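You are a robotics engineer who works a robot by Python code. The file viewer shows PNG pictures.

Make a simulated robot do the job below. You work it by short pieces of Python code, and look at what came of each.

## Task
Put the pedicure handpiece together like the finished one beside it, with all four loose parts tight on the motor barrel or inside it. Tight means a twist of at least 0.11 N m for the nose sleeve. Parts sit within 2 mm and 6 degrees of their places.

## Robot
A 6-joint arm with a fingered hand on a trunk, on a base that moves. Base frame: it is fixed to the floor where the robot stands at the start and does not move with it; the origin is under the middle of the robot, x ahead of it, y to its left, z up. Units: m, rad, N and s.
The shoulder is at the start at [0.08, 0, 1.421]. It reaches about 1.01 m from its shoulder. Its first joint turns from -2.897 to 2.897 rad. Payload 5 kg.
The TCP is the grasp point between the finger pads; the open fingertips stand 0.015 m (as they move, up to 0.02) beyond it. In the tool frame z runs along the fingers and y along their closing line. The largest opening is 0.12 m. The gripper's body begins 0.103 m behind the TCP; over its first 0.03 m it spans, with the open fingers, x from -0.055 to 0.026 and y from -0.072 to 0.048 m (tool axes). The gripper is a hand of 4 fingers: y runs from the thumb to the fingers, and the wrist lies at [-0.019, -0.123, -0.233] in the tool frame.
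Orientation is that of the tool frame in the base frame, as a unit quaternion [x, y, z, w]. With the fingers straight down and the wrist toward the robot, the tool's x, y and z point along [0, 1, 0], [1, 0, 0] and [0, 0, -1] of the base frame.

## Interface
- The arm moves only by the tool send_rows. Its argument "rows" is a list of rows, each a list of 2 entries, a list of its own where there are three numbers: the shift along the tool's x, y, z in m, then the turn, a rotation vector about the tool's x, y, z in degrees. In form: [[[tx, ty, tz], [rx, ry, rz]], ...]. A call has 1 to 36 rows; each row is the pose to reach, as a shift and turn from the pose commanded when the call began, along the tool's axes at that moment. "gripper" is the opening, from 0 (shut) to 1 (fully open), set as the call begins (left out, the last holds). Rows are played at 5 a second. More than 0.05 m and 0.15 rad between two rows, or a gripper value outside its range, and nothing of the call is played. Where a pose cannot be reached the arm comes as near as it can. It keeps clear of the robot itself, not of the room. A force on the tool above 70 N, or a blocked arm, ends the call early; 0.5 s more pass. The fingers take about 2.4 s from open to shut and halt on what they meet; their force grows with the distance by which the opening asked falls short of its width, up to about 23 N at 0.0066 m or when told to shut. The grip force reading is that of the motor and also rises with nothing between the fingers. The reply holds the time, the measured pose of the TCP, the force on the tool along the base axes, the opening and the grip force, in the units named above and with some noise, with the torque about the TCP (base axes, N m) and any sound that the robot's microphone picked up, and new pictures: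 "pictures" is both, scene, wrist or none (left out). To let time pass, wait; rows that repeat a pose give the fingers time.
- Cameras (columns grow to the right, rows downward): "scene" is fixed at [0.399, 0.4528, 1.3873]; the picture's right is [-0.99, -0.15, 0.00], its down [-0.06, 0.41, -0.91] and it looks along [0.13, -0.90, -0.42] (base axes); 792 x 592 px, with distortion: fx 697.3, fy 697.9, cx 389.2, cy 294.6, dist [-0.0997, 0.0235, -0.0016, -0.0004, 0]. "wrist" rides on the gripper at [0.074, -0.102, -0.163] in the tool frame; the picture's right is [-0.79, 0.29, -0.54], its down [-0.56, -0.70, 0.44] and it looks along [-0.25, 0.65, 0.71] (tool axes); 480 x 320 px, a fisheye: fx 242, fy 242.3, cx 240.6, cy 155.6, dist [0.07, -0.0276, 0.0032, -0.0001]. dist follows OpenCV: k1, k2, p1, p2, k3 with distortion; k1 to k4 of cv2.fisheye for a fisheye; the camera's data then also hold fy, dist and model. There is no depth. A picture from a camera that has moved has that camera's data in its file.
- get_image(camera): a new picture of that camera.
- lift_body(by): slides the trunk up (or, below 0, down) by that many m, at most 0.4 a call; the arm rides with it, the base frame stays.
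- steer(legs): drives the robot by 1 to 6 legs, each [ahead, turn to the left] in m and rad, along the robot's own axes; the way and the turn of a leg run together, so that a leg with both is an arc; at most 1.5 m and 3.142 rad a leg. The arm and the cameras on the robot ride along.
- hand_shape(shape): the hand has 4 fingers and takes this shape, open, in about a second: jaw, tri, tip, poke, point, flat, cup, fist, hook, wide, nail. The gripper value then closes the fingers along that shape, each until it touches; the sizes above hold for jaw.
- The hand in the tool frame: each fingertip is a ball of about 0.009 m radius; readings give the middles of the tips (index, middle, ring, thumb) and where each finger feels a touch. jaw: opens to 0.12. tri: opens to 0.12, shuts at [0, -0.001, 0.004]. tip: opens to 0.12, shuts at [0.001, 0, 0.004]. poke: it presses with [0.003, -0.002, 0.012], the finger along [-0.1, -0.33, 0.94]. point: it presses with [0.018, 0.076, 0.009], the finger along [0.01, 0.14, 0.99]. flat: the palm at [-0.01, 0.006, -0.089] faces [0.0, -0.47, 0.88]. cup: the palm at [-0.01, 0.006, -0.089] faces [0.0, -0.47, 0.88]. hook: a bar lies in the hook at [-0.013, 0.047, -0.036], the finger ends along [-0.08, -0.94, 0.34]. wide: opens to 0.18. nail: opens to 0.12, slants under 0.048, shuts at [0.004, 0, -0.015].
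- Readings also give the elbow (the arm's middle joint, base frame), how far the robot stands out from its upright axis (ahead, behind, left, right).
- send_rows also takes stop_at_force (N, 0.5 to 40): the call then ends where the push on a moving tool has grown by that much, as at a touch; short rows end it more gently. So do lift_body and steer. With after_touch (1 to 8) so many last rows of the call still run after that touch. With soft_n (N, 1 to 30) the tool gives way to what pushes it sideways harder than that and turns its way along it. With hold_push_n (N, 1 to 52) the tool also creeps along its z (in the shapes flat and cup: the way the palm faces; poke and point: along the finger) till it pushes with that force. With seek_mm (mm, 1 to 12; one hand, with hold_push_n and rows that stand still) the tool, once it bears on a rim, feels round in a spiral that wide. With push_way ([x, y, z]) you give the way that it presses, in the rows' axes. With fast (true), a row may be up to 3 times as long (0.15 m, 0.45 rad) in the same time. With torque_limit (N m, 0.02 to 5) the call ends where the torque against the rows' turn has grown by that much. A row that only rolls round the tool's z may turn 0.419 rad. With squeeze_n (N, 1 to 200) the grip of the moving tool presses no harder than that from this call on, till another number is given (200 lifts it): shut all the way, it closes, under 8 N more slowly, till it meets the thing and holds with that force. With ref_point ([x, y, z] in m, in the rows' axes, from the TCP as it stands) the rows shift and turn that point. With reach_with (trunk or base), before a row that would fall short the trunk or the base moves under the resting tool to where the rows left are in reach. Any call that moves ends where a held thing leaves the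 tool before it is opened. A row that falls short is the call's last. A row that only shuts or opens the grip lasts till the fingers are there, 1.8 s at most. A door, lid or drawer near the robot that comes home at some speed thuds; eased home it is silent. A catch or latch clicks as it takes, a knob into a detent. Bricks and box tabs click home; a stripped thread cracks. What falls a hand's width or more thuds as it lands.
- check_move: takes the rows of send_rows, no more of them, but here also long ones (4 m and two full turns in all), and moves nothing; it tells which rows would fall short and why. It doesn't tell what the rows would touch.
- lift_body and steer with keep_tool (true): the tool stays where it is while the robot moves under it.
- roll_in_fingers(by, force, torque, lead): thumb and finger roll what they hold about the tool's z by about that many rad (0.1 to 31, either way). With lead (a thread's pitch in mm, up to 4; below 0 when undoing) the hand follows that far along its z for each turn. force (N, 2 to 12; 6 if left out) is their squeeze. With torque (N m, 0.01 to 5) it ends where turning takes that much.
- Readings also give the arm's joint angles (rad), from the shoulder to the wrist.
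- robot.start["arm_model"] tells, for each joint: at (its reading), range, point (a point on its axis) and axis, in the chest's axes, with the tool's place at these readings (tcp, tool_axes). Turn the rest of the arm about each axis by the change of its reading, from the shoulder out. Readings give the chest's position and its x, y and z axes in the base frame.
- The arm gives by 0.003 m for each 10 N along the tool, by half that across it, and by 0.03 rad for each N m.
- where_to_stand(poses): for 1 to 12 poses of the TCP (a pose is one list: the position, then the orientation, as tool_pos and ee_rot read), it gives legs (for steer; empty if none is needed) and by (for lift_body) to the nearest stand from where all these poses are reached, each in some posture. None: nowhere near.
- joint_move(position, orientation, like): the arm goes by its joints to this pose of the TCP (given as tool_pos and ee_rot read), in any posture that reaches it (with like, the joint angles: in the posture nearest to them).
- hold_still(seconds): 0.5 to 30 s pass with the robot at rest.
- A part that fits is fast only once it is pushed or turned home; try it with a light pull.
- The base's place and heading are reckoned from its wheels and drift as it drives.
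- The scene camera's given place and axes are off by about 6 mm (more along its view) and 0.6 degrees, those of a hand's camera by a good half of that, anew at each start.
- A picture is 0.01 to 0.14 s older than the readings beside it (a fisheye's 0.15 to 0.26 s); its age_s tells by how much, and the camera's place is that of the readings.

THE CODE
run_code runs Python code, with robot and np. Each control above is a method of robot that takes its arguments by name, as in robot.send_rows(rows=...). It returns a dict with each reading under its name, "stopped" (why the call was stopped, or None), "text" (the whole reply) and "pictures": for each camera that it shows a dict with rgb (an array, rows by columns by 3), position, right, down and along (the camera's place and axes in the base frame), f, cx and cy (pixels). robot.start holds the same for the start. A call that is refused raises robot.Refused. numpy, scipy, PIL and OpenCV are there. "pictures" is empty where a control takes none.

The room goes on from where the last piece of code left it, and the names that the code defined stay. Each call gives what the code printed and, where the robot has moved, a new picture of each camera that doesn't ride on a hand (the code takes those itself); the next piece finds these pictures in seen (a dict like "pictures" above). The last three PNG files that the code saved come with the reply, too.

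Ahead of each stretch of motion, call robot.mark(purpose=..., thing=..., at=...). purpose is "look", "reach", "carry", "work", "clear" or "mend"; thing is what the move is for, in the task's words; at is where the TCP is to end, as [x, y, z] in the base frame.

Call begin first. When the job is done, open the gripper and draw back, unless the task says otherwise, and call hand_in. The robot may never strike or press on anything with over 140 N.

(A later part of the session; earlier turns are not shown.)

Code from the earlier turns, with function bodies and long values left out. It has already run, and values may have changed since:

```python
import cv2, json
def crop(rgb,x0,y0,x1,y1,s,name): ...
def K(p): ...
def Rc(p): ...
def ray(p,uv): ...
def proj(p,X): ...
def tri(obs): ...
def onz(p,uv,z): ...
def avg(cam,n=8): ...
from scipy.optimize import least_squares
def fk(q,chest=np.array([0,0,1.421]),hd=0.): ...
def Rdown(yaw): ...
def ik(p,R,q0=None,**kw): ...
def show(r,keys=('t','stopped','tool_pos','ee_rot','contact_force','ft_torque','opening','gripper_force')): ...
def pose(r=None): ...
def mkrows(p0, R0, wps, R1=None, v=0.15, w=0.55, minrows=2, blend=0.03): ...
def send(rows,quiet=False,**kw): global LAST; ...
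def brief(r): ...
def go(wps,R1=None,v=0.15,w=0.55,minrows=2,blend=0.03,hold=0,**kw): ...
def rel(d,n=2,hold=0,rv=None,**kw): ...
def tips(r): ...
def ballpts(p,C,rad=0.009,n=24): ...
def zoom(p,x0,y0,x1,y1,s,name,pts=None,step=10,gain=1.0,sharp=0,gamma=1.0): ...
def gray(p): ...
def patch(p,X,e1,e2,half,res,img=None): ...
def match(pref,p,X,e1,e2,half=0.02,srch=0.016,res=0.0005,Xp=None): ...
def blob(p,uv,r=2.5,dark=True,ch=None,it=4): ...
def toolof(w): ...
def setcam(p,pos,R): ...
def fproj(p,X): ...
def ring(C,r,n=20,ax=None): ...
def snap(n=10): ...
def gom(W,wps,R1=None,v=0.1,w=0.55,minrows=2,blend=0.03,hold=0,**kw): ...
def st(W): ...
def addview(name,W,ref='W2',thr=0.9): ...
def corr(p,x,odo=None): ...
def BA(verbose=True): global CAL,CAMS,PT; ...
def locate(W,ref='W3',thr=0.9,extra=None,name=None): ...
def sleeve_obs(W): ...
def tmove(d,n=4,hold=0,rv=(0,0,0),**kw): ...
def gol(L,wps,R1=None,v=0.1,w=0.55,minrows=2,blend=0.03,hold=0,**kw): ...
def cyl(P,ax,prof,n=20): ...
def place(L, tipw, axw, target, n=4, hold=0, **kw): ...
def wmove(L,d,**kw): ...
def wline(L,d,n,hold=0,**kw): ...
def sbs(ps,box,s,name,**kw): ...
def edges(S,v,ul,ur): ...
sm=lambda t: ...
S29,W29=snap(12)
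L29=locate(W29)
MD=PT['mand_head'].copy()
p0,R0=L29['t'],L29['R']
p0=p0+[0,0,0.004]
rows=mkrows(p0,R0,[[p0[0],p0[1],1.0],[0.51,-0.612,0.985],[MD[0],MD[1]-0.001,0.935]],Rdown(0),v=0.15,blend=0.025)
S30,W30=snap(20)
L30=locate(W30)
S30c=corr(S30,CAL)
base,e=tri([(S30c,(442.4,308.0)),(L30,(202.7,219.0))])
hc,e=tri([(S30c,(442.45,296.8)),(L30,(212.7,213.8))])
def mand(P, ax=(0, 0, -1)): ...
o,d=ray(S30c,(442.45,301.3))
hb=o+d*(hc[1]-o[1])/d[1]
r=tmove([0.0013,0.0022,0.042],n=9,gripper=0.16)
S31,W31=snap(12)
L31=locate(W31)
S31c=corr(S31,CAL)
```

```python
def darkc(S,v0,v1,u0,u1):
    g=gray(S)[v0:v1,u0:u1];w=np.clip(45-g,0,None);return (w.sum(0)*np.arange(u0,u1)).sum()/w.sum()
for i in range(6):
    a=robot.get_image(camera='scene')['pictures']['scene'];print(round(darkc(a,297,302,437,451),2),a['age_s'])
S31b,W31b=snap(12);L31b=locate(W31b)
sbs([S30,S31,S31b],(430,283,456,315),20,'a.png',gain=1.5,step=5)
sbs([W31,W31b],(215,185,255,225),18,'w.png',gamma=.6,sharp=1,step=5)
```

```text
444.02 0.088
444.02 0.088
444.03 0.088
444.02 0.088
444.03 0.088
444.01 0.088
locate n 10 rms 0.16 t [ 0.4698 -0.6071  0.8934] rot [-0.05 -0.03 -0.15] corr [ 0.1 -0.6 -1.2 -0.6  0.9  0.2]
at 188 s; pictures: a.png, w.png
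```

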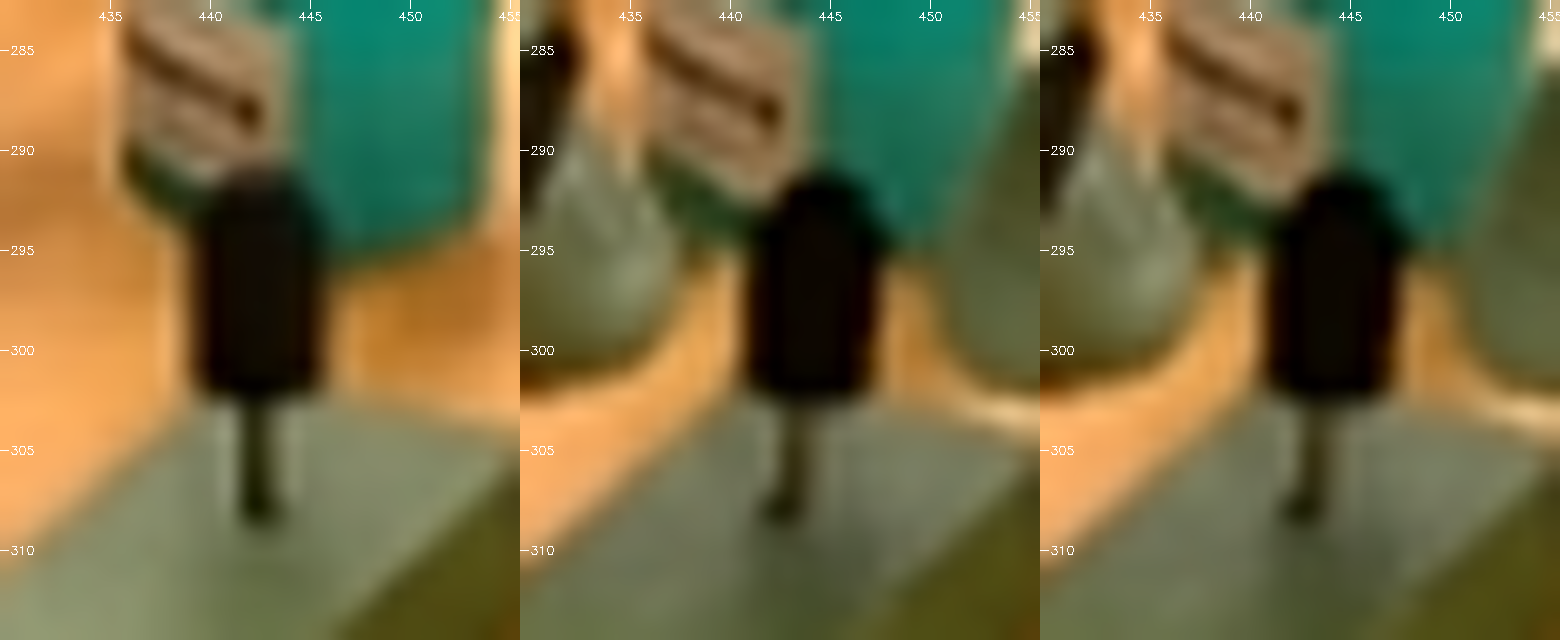

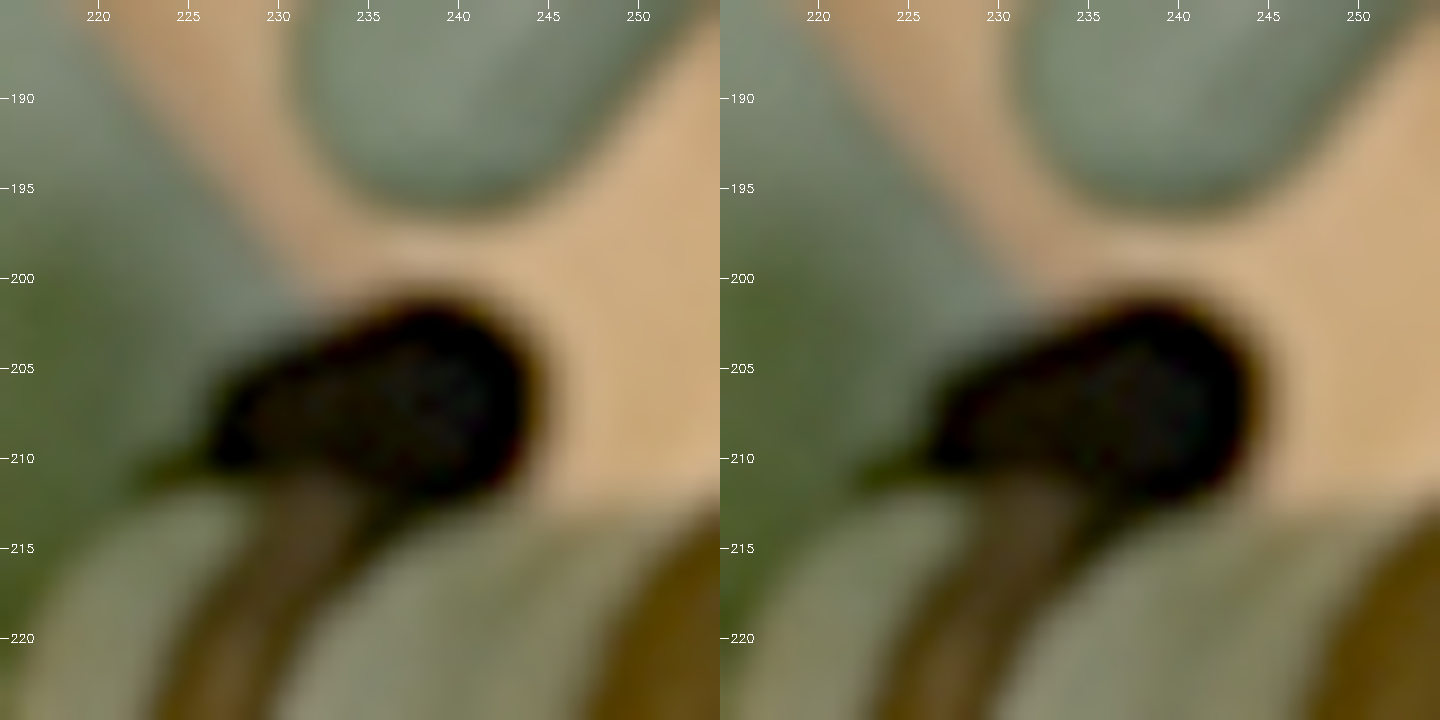

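```python
h2,e=tri([(S31c,(444.35,295.0)),(L31,(238.3,206.8))]);print(h2,e,L31['R'].T@(h2-L31['t']))
print('hole',L31['R'].T@(base-L31['t']))
xh=(L31['R'].T@(h2-L31['t']))[0]
dx=float(np.clip(xh-0.0009,-0.002,0.002));print(dx)
r=tmove([dx,0.0012,0.0008],n=1,hold=1,quiet=True)
r=send([[[0,0,0],[0,0,0]]],gripper=0.0,squeeze_n=14)
S32,W32=snap(12);R32=r;L32=locate(W32);S32c=corr(S32,CAL)
zoom(S32c,415,270,470,320,16,'a.png',gain=1.5,step=5,pts=fproj(S32c,mand(hb)))
zoom(L32,205,165,270,240,13,'w.png',step=5,sharp=1,gamma=.7,pts=fproj(L32,mand(hb)))
```

```text
[ 0.4675 -0.6085  0.8912] [0.0002, 0.0002] [-0.0014 -0.0023  0.0022]
hole [0.0002 0.0001 0.0263]
-0.002
t: 190.0 | tool_pos: [0.471, -0.6102, 0.895] | ee_rot: [0.707, 0.708, 0.001, 0.001] | contact_force: [-0.3, 0.4, 1.2] | mean force: [-0.13, 0.04, 0.3] | ft_torque: [0.01, -0.02, -0.01] | opening: 0.0105 | gripper_force: 13.9 | fingertips: [[0.0032, 0.0128, 0.0039], [-0.0107, -0.0042, -0.0586], [-0.0336, -0.0074, -0.0692], [-0.0006, -0.012, 0.0028]] | touch: [[0.0019, 0.0076, 0.004], -, -, [-0.0001, -0.0058, 0.0037]] | joint angles: [1.459, 0.7, 0.0, 0.962, 0.642, -1.574, -1.421] | joints allow a turn about the tool's z of: [3.142, -0.349]
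locate n 10 rms 0.17 t [ 0.4704 -0.6105  0.8934] rot [-0.06  0.07 -0.1 ] corr [ 0.1 -0.4 -1.4 -2.2  1.6  0.2]
at 190 s; pictures: scene, a.png, w.png
```

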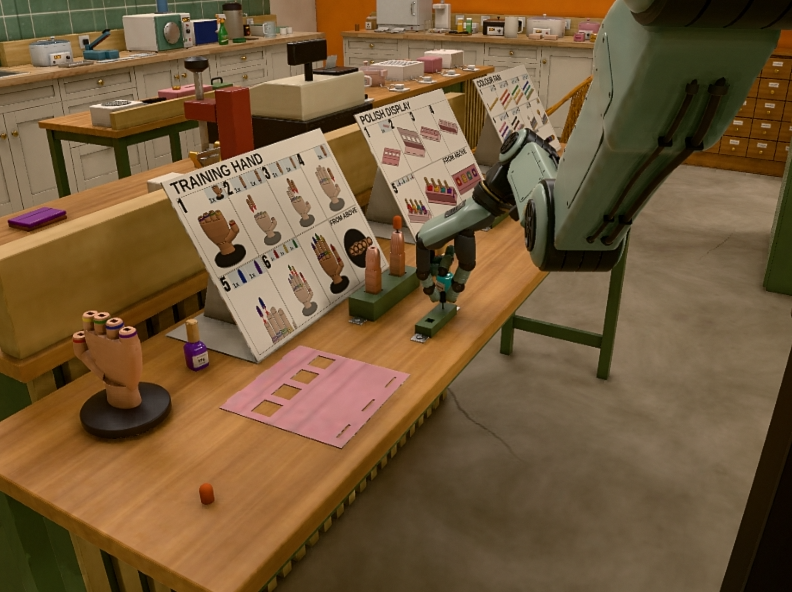

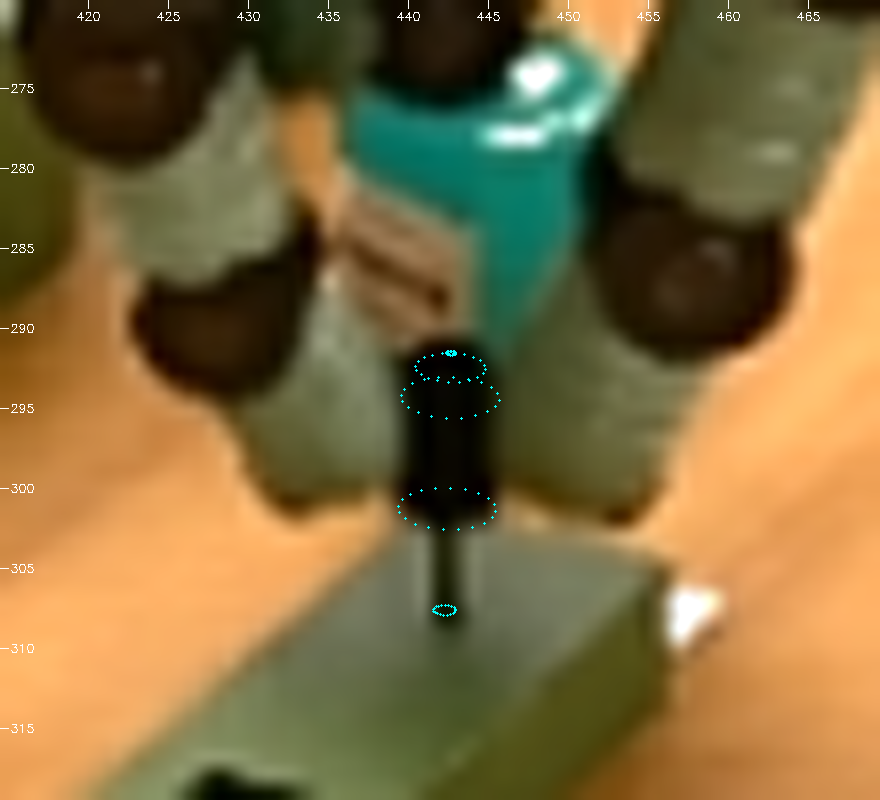

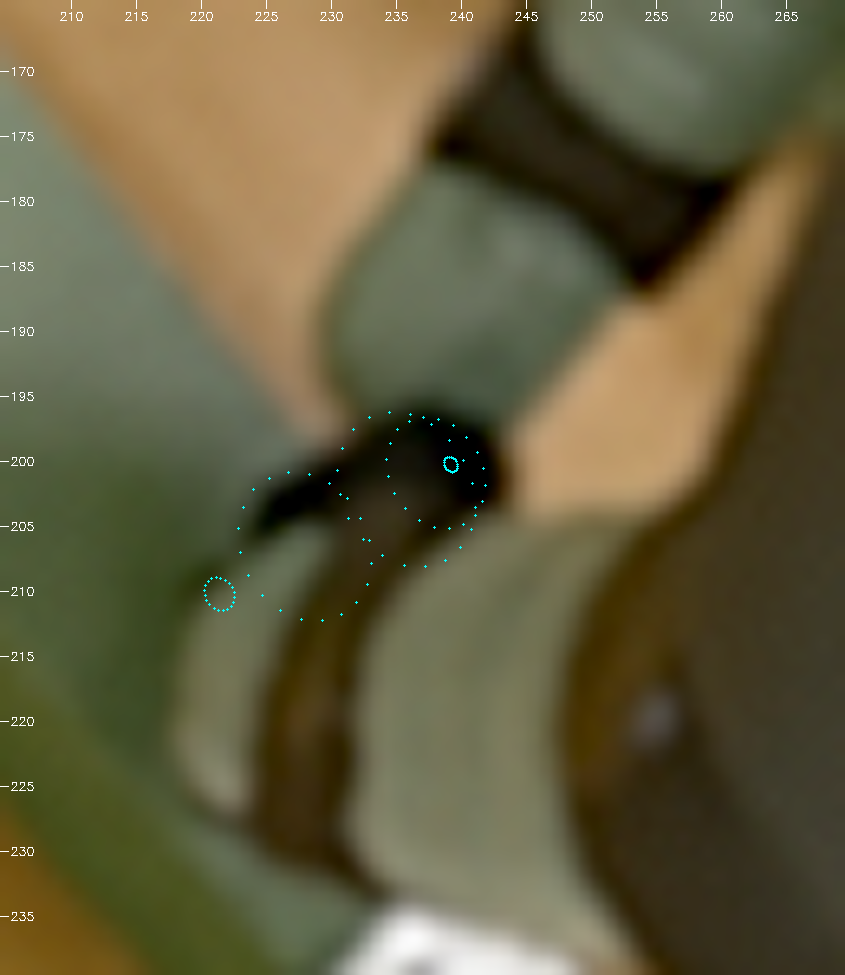

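```python
t=L32['t'];tg_=np.array([0.5918,-0.6258,1.019])
robot.mark(purpose='carry',thing='mandrel (bit) into the chuck',at=[0.592,-0.626,0.985])
r=gol(L32,[[t[0],t[1],1.0],[0.56,-0.622,1.024],tg_],Rdown(0),v=0.11,blend=0.05)
S33,W33=snap(24);R33=r;L33=locate(W33);S33c=corr(S33,CAL)
zoom(S33c,350,200,400,262,16,'a.png',gain=1.3,step=5)
zoom(L33,190,180,255,240,16,'w.png',step=5,sharp=1,gamma=.7)
```

```text
t: 193.5 | tool_pos: [0.5925, -0.6258, 1.0194] | ee_rot: [0.708, 0.706, 0.002, -0.002] | contact_force: [-0.4, 0.1, 0.1] | ft_torque: [-0.01, 0.01, 0.0] | opening: 0.0092 | gripper_force: 14.7 | fingertips: [[0.0027, 0.013, 0.0036], [-0.0108, -0.0037, -0.0687], [-0.0329, -0.0055, -0.0781], [0.0012, -0.0125, 0.0026]] | touch: [[0.0018, 0.0066, 0.0031], -, -, [0.0017, -0.0053, 0.0041]] | joint angles: [1.281, 0.885, 0.0, 0.974, 0.616, -1.634, -1.161] | joints allow a turn about the tool's z of: [2.793, -0.349]
locate n 18 rms 0.19 t [ 0.5935 -0.6262  1.0187] rot [ 0.38 -0.08 -0.14] corr [ 0.4 -0.5 -1.2  1.9 -0.9  0. ]
at 193 s; pictures: scene, a.png, w.png
```

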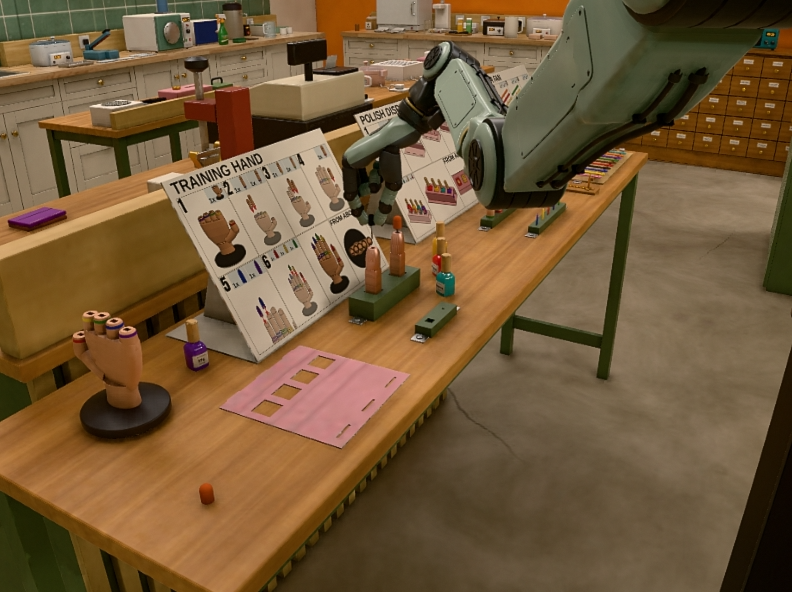

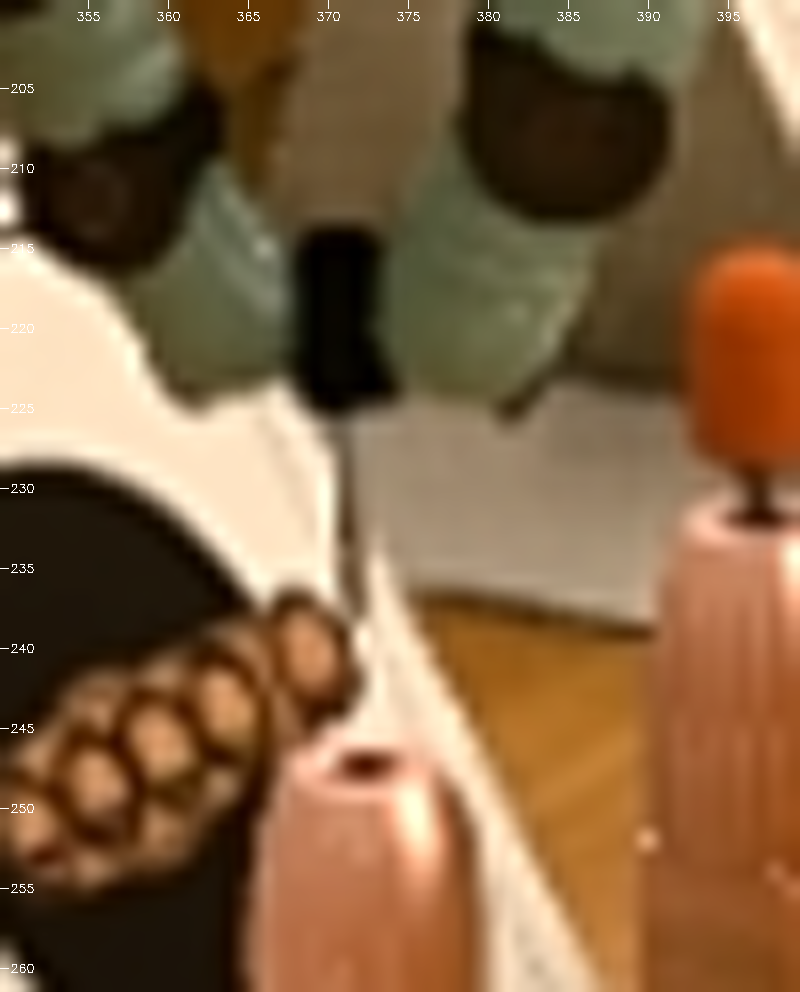

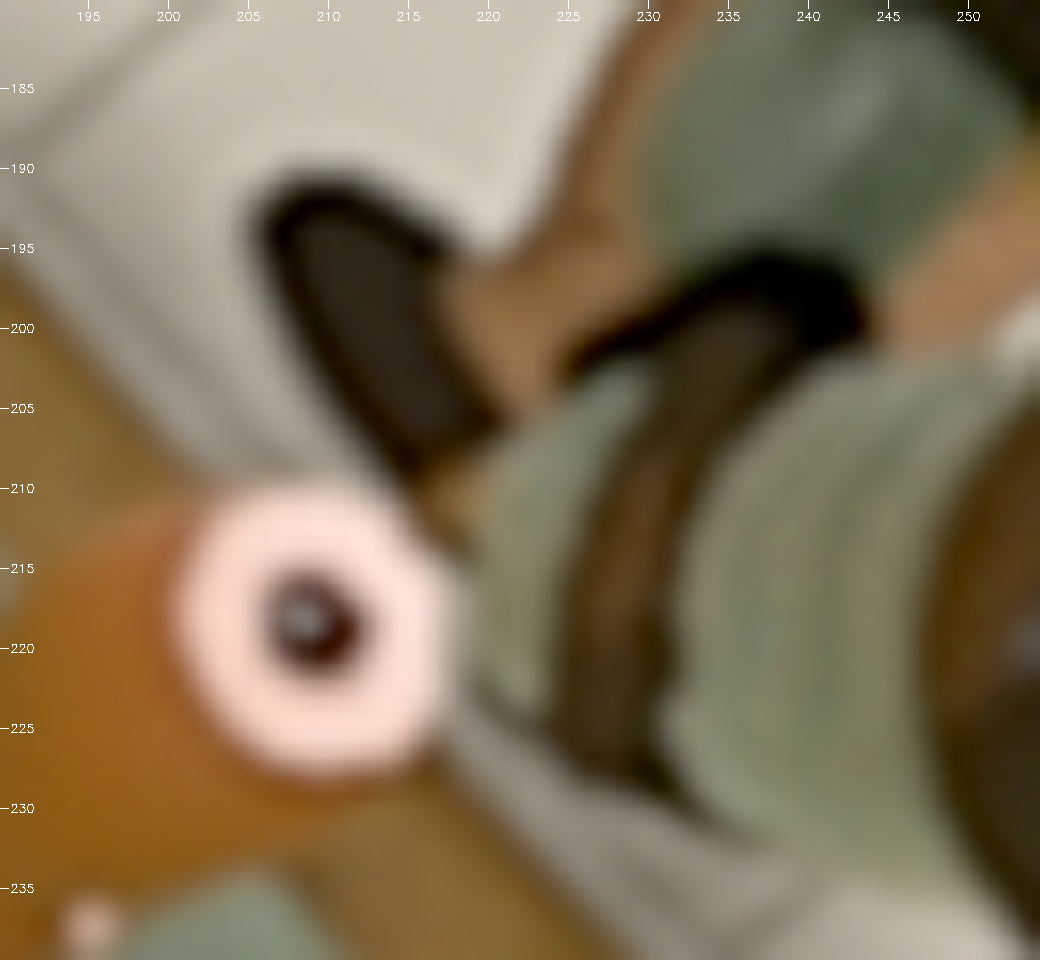

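```python
g=gray(S33);g0=gray(S30)*np.median(gray(S33)[225:236,360:366])/np.median(gray(S30)[225:236,360:366])
for v in range(224,241):
    d=np.clip(1-g[v,367:376]/g0[v,367:376],0,None);print(v,d.round(2),round(float((d*np.arange(367,376)).sum()/d.sum()),2))
def ringc(W,uv,r):  # centre of the bright nose face
    a=W['rgb'].astype(np.float32);ch=a[...,2]
    s=8;t=np.arange(-r,r+1e-6,1/s);x,y=np.meshgrid(t,t)
    I=cv2.remap(ch,(x+uv[0]).astype(np.float32),(y+uv[1]).astype(np.float32),cv2.INTER_CUBIC)
    m=(I<(I.max()+I.min())/2+25)&(x*x+y*y<r*r)
    return np.array(uv)+[x[m].mean(),y[m].mean()]
uh=ringc(W33,(209.2,218.5),5);us=blob(S33,(372.2,247.3),1.8);print(uh,us)
NO,e=tri([(S33c,us),(L33,uh)]);print('nose',NO,e)
o,d=ray(S33c,(371.5,238.2))
cand=[o+d*(y-o[1])/d[1] for y in np.arange(-0.628,-0.6185,0.0015)]
for q in cand: print(q,L33['R'].T@(q-L33['t']),fproj(L33,q))
zoom(L33,205,195,235,222,30,'w.png',step=5,sharp=2,gamma=.6,pts=fproj(L33,np.array(cand)))
```

```text
224 [0.14 0.48 0.87 0.98 0.95 0.94 0.9  0.73 0.15] 371.13
225 [0.02 0.2  0.5  0.82 0.8  0.5  0.33 0.18 0.  ] 370.76
226 [0.   0.   0.06 0.18 0.26 0.   0.   0.   0.  ] 370.4
227 [0.01 0.   0.01 0.07 0.23 0.   0.   0.   0.  ] 370.58
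228 [0.01 0.01 0.   0.   0.24 0.   0.   0.   0.  ] 370.84
229 [0.01 0.01 0.   0.   0.35 0.04 0.   0.01 0.  ] 371.06
230 [0.   0.   0.   0.   0.52 0.05 0.   0.   0.  ] 371.08
231 [0.01 0.   0.   0.   0.62 0.24 0.   0.   0.01] 371.29
232 [0.01 0.   0.   0.   0.68 0.39 0.   0.   0.02] 371.4
233 [0.01 0.   0.   0.   0.7  0.49 0.05 0.   0.01] 371.48
234 [0.   0.   0.   0.   0.51 0.5  0.04 0.   0.02] 371.61
235 [0.   0.   0.   0.   0.54 0.52 0.01 0.   0.  ] 371.5
236 [0.01 0.01 0.   0.   0.48 0.55 0.03 0.   0.  ] 371.52
237 [0.   0.   0.   0.   0.4  0.55 0.09 0.   0.  ] 371.7
238 [0.   0.01 0.   0.   0.39 0.41 0.08 0.   0.  ] 371.6
239 [0.   0.   0.   0.   0.23 0.06 0.   0.   0.  ] 371.2
code56:4: RuntimeWarning: invalid value encountered in scalar divide
  d=np.clip(1-g[v,367:376]/g0[v,367:376],0,None);print(v,d.round(2),round(float((d*np.arange(367,376)).sum()/d.sum()),2))
240 [0. 0. 0. 0. 0. 0. 0. 0. 0.] nan
[209.1406 218.8408] [372.3558 247.3816]
nose [ 0.5925 -0.6245  0.9655] [0.0, 0.0]
[ 0.5942 -0.628   0.9807] [-0.002   0.0007  0.038 ] [[219.6303 215.2662]]
[ 0.594  -0.6265  0.9812] [-0.0005  0.0004  0.0374] [[218.5293 214.5806]]
[ 0.5937 -0.625   0.9818] [0.001  0.0001 0.0369] [[217.4192 213.8881]]
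[ 0.5935 -0.6235  0.9823] [ 0.0025 -0.0001  0.0363] [[216.2998 213.1888]]
[ 0.5932 -0.622   0.9829] [ 0.004  -0.0004  0.0358] [[215.1712 212.4825]]
[ 0.5929 -0.6205  0.9834] [ 0.0055 -0.0007  0.0353] [[214.0332 211.7691]]
[ 0.5927 -0.619   0.984 ] [ 0.007  -0.0009  0.0347] [[212.8857 211.0487]]
at 193 s; pictures: w.png
```

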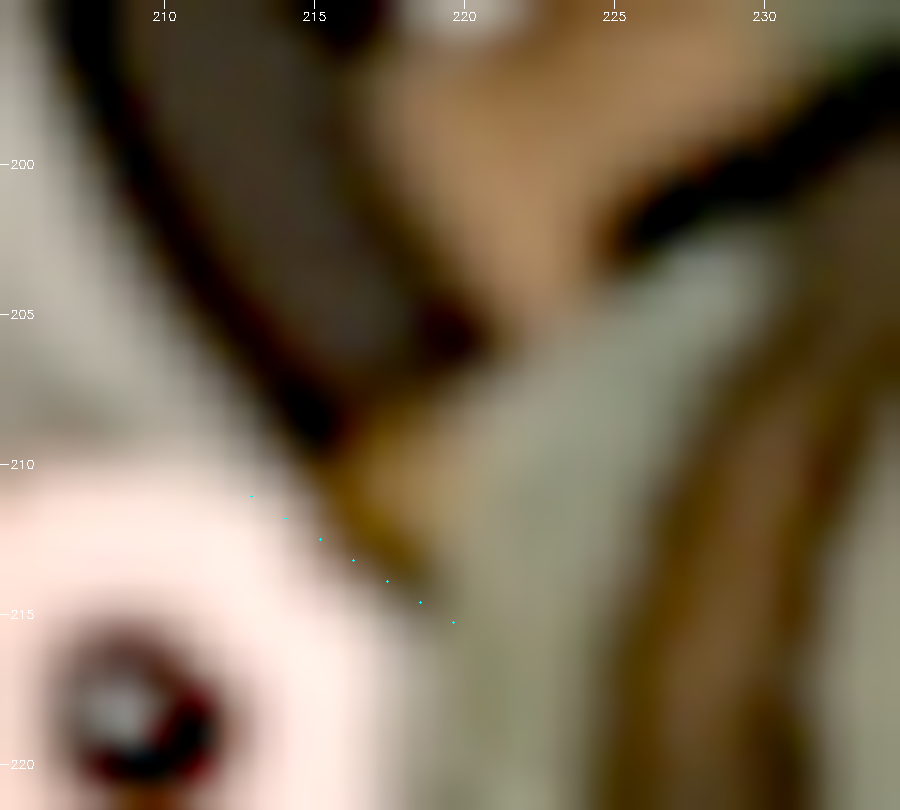

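```python
tipw=np.array([0.5935,-0.6238,0.9822]);ax=np.array([-np.radians(2.0),np.radians(0.8),-1])
MT=L33['R'].T@(tipw-L33['t'])
r=place(L33,tipw,ax,NO+[0,0,0.003],n=4)
S34,W34=snap(30);R34=r;L34=locate(W34);S34c=corr(S34,CAL)
tw=L34['t']+L34['R']@MT;print(tw-NO,fproj(S34c,tw),fproj(L34,tw),fproj(L34,NO))
zoom(S34c,355,213,390,258,22,'a.png',gain=1.2,step=5,pts=fproj(S34c,np.array([tw,NO])))
zoom(L34,200,195,240,230,26,'w.png',step=5,sharp=1.5,gamma=1,pts=fproj(L34,np.array([tw,NO])))
```

```text
tcp to [ 0.5913 -0.6265  1.0049] shift [-0.0023 -0.0002 -0.0137] turn [-0.7994 -1.9986 -0.    ]
t: 194.7 | tool_pos: [0.5912, -0.6263, 1.005] | ee_rot: [0.707, 0.707, 0.008, 0.016] | contact_force: [-0.4, 0.4, -0.1] | ft_torque: [-0.02, -0.02, 0.03] | opening: 0.0092 | gripper_force: 13.9 | fingertips: [[0.0027, 0.013, 0.0036], [-0.0108, -0.0037, -0.0687], [-0.0329, -0.0055, -0.0781], [0.0012, -0.0125, 0.0026]] | touch: [[0.0009, 0.0066, 0.0038], -, -, [0.0004, -0.0051, 0.004]] | joint angles: [1.293, 0.852, 0.0, 0.988, 0.646, -1.599, -1.19] | joints allow a turn about the tool's z of: [2.967, -0.349]
locate n 17 rms 0.18 t [ 0.5911 -0.6269  1.0052] rot [-0.64 -2.04 -0.2 ] corr [ 0.2 -2.3  0.2 -0.6 -3.8 -0.2]
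[-0.0002 -0.0006  0.0033] [[372.4564 245.4619]] [[216.5165 213.3379]] [[214.4455 213.8527]]
at 195 s; pictures: scene, a.png, w.png
```

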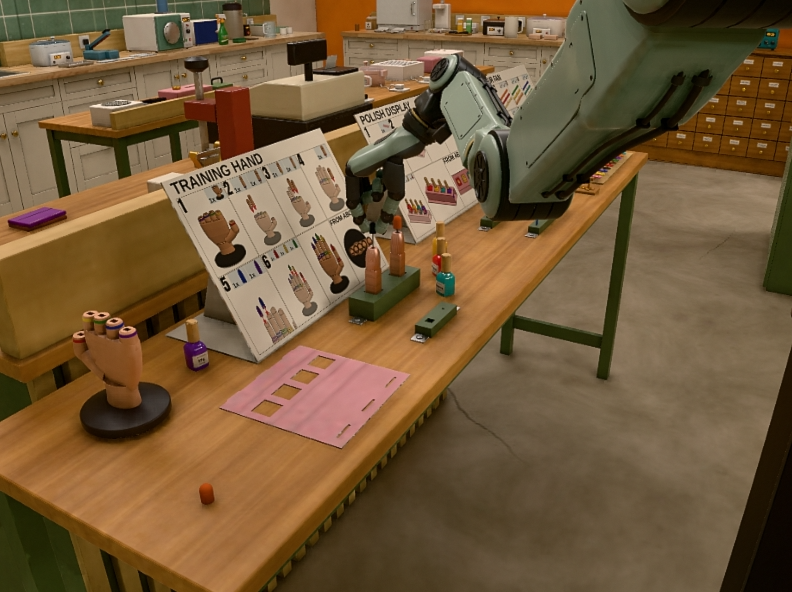

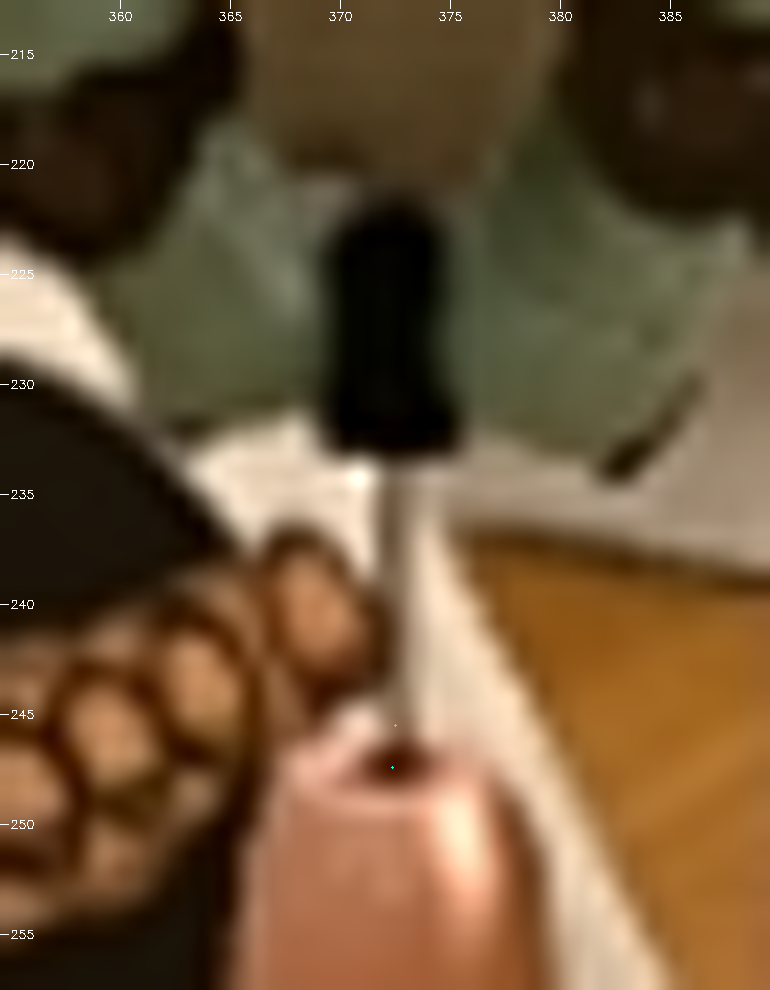

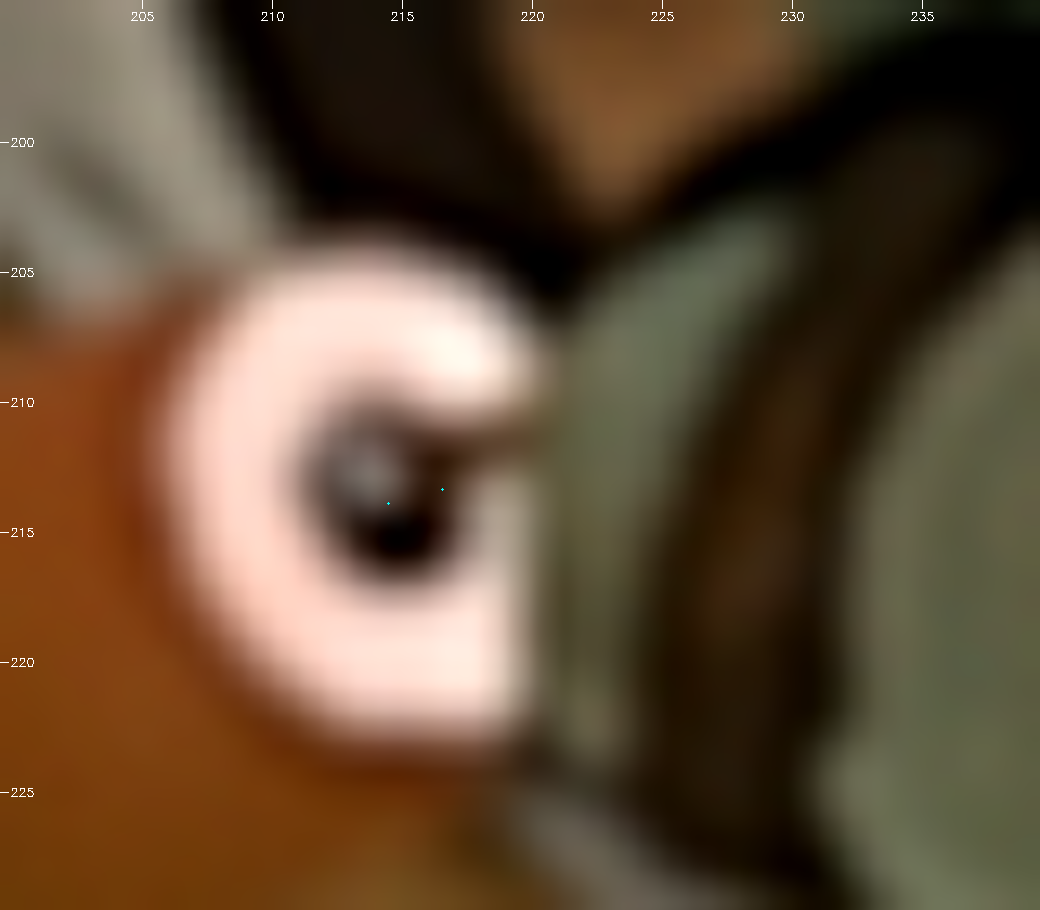

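```python
r=wline(L34,[0.0003,0.0003,-0.024],n=14,stop_at_force=4)
S35,W35=snap(16);R35=r;L35=locate(W35);S35c=corr(S35,CAL)
tw=L35['t']+L35['R']@MT;print('tip-nose',tw-NO)
zoom(S35c,352,210,408,262,18,'a.png',gain=1.2,step=5)
zoom(L35,200,185,250,230,20,'w.png',step=5,sharp=1.5,gamma=.9)
```

```text
t: 196.7 | tool_pos: [0.5909, -0.6248, 0.9978] | ee_rot: [0.707, 0.707, 0.008, 0.015] | contact_force: [-0.4, -0.6, 0.2] | ft_torque: [-0.02, 0.0, -0.01] | opening: 0.0092 | gripper_force: 13.9 | fingertips: [[0.0027, 0.013, 0.0036], [-0.0108, -0.0037, -0.0687], [-0.0329, -0.0055, -0.0781], [0.0012, -0.0125, 0.0026]] | touch: [[0.0023, 0.0072, 0.0037], -, -, [0.0009, -0.0047, 0.0045]] | joint angles: [1.293, 0.845, 0.0, 0.977, 0.644, -1.587, -1.199] | joints allow a turn about the tool's z of: [2.967, -0.349] | stopped in row 8: the force on the tool changed by as much as was asked; the commanded pose now lies on the row's line, as far along as the tool got
locate n 17 rms 0.16 t [ 0.5919 -0.6259  0.9973] rot [-0.59 -1.98 -0.14] corr [ 1.7 -0.5 -0.4  0.3 -2.6  1.6]
tip-nose [ 0.0006  0.0004 -0.0047]
at 197 s; pictures: scene, a.png, w.png
```

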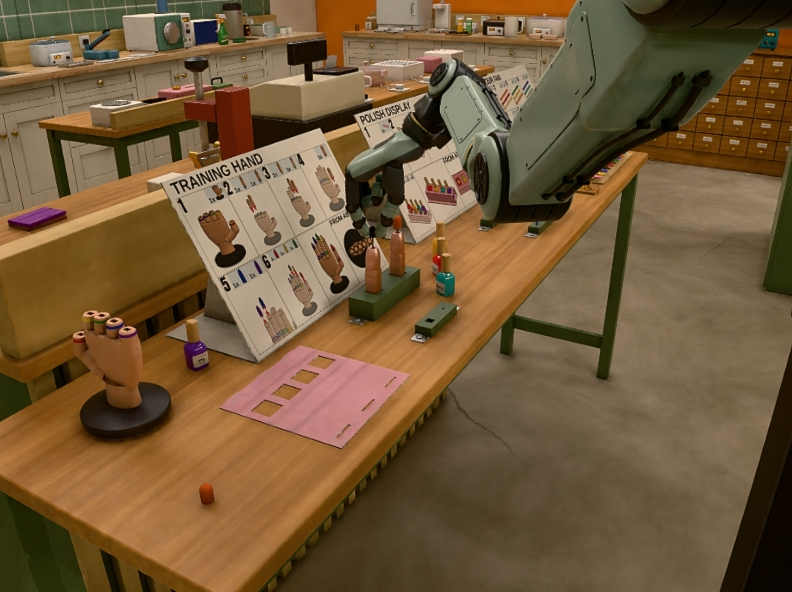

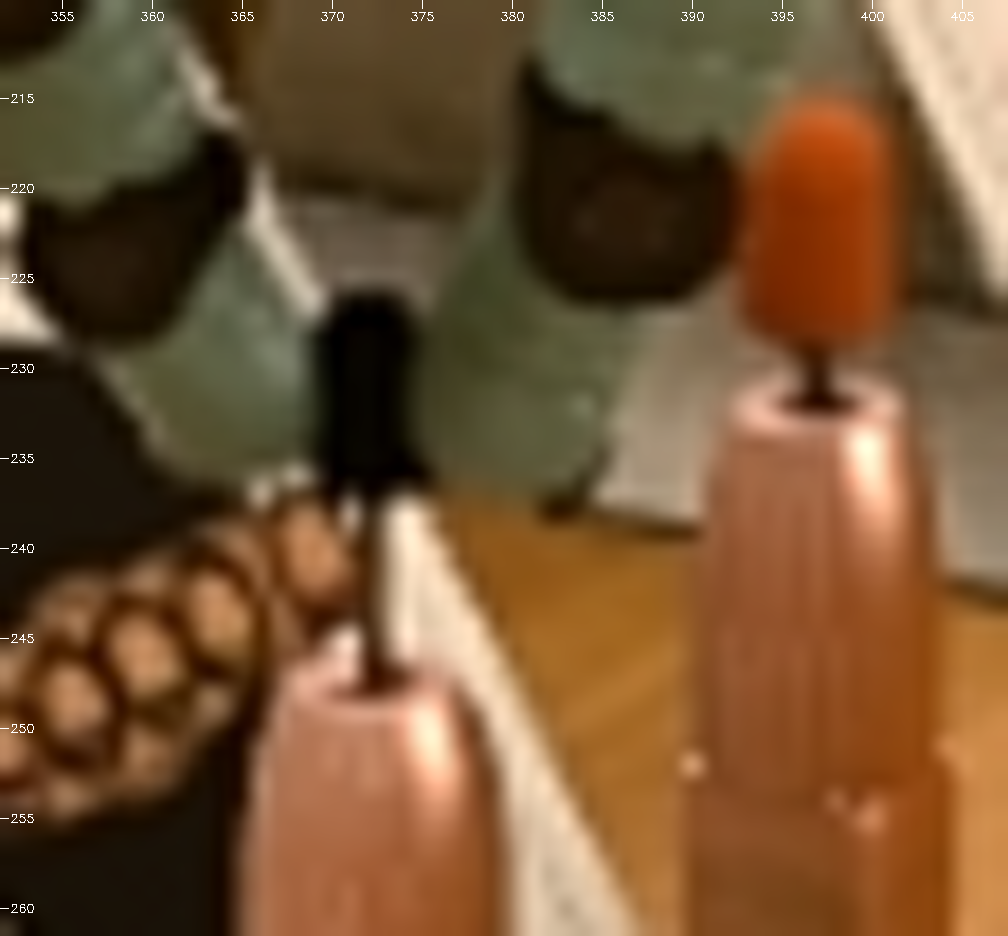

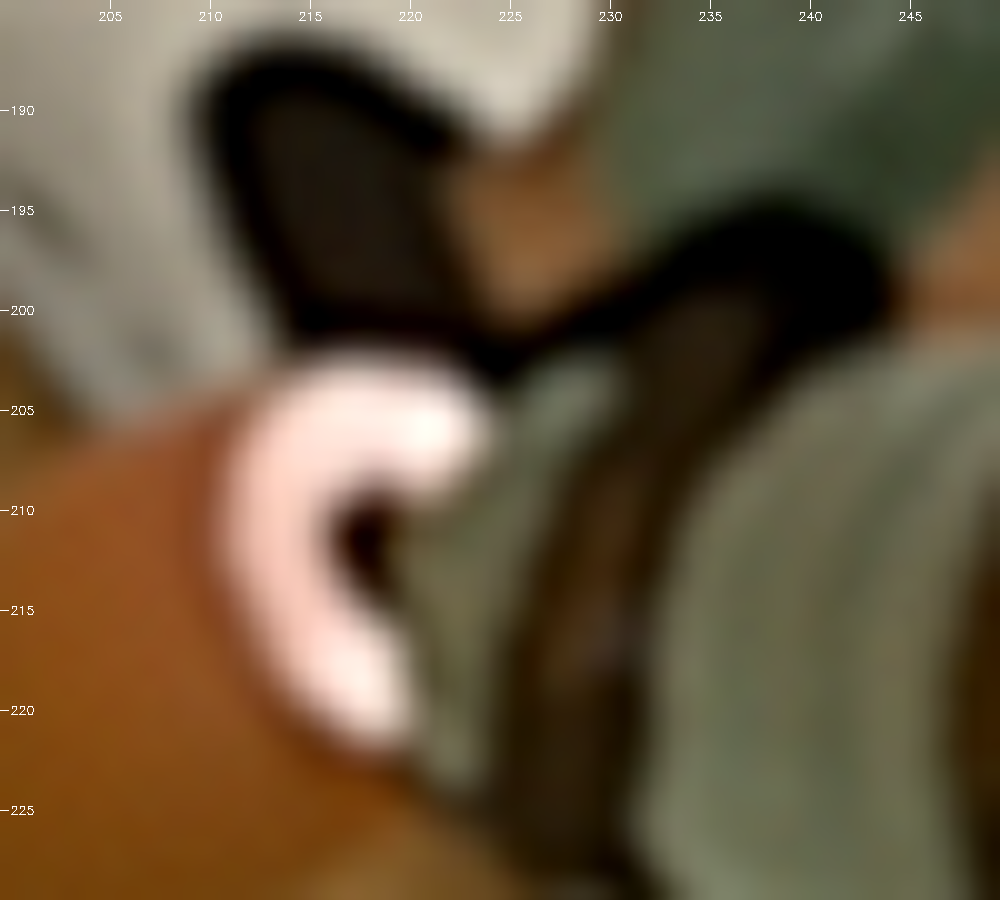

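```python
def nosefit(W,L,guess):
    # fit the bright nose face's outer left rim as a circle of the nose plane
    a=W['rgb'].astype(np.float32)[...,2]
    def edgepts(P):
        out=[]
        for ang in np.radians(np.arange(60,250,10)):
            dv=np.array([np.cos(ang),np.sin(ang),0]);rs=np.arange(0.0055,0.0125,0.0001)
            uv=fproj(L,P+rs[:,None]*dv).astype(np.float32)
            I=cv2.remap(a,uv[:,:1].copy(),uv[:,1:].copy(),cv2.INTER_CUBIC).ravel()
            d=-np.gradient(cv2.GaussianBlur(I.reshape(-1,1),(0,0),3).ravel());k=d.argmax()
            if 3<k<len(rs)-4 and I[:15].max()>150: out.append(P+rs[k]*dv)
        return np.array(out)
    E=edgepts(guess);return E
def relnose(W,L):
    E=nosefit(W,L,NO)
    f=lambda x:np.linalg.norm(E[:,:2]-x,axis=1)-RN
    x=least_squares(f,NO[:2],loss='soft_l1',f_scale=.0002,x_scale=.001).x
    return np.r_[x,NO[2]],len(E)
E=nosefit(W33,L33,NO);RN=np.median(np.linalg.norm(E[:,:2]-NO[:2],axis=1));print('RN',RN,len(E))
# shank tip in the tool frame, corrected with the shank line seen against the nose in W34
o,d=ray(L34,(218.3,211.3));so,sd=ray(S34c,(372.6,243.5));so2,sd2=ray(S34c,(372.4,235))
nrm=np.cross(sd,sd2);P=o+d*((so-o)@nrm)/(d@nrm);print('shank point',P-NO,L34['R'].T@(P-L34['t']),'old tip',MT)
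for W,L in((W33,L33),(W34,L34),(W35,L35)):
    c_,n_=relnose(W,L);print(c_-NO,n_,'tip-nose',L['t']+L['R']@MT-c_)
```

```text
RN 0.008900000000000017 19
shank point [-0.0007  0.0007  0.0092] [ 0.0034 -0.0004  0.0305] old tip [ 0.0022 -0.0001  0.0365]
[0.0003 0.0002 0.    ] 19 tip-nose [0.0007 0.0006 0.0167]
[0.0001 0.0001 0.    ] 19 tip-nose [-0.0003 -0.0007  0.0033]
[ 0.0005 -0.0002  0.    ] 15 tip-nose [ 0.0001  0.0006 -0.0047]
at 197 s; pictures: none, as the robot has not moved
```

```python
MT=np.array([0.0035,-0.0005,0.0365]);MH=np.array([0.0018,0.0007,0.004]);MA=(MT-MH)/np.linalg.norm(MT-MH)
c_,_=relnose(W35,L35);tw=L35['t']+L35['R']@MT;print(tw-c_,np.degrees(L35['R']@MA))
r=place(L35,tw,L35['R']@MA,c_+[0,0,-0.0033],n=3)
S36,W36=snap(24);R36=r;L36=locate(W36);S36c=corr(S36,CAL)
c_,n_=relnose(W36,L36);tw=L36['t']+L36['R']@MT;print('tip-nose',tw-c_,n_,np.degrees(L36['R']@MA))
g=gray(S36)
for v in(238,240,242,244,245,246,247,248): print(v,g[v,368:378].astype(int))
zoom(S36c,355,213,390,258,22,'a.png',gain=1.2,step=5,pts=fproj(S36c,np.array([tw,c_])))
zoom(L36,200,195,240,230,26,'w.png',step=5,sharp=1.5,gamma=1,pts=fproj(L36,np.vstack([tw,c_,ring(c_,RN)])))
```

```text
[-0.0003  0.0019 -0.0047] [ -0.1256   2.4005 -57.2453]
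tcp to [ 0.5921 -0.6263  0.9988] shift [ 0.0003 -0.0003  0.0015] turn [-2.4005 -0.1256 -0.    ]
t: 198.3 | tool_pos: [0.5934, -0.6258, 0.9983] | ee_rot: [0.707, 0.706, -0.005, 0.032] | contact_force: [-0.3, -0.5, -0.2] | ft_torque: [0.0, -0.01, 0.04] | opening: 0.0095 | gripper_force: 13.9 | fingertips: [[0.0027, 0.013, 0.0036], [-0.0108, -0.0037, -0.0687], [-0.0329, -0.0055, -0.0781], [0.0012, -0.0125, 0.0026]] | touch: [[0.002, 0.0077, 0.0037], -, -, [0.001, -0.0049, 0.0029]] | joint angles: [1.288, 0.817, 0.0, 1.033, 0.637, -1.574, -1.206] | joints allow a turn about the tool's z of: [2.967, -0.524]
locate n 16 rms 0.15 t [ 0.5933 -0.6263  0.9976] rot [-2.9  -2.31 -0.03] corr [ 1.2  0.1 -0.8 -0.2 -1.   1.9]
tip-nose [ 0.0014  0.0001 -0.0045] 17 [  0.1976   0.0933 -57.2954]
238 [ 91  93  66  39  88 180 184 144  86  74]
240 [112 116 115  47  93 173 182 183 146  84]
242 [ 75  97  76  53  99 171 169 176 184 145]
244 [ 66  27  38  50  94 176 178 165 176 185]
245 [ 79  50 118  83  83 174 183 169 175 184]
246 [ 82  99 143  76  61 146 151 153 161 179]
247 [137 146 117  46  31  39  61 124 148 155]
248 [138 142 106  76  55  61  96 147 153 110]
at 198 s; pictures: scene, a.png, w.png
```

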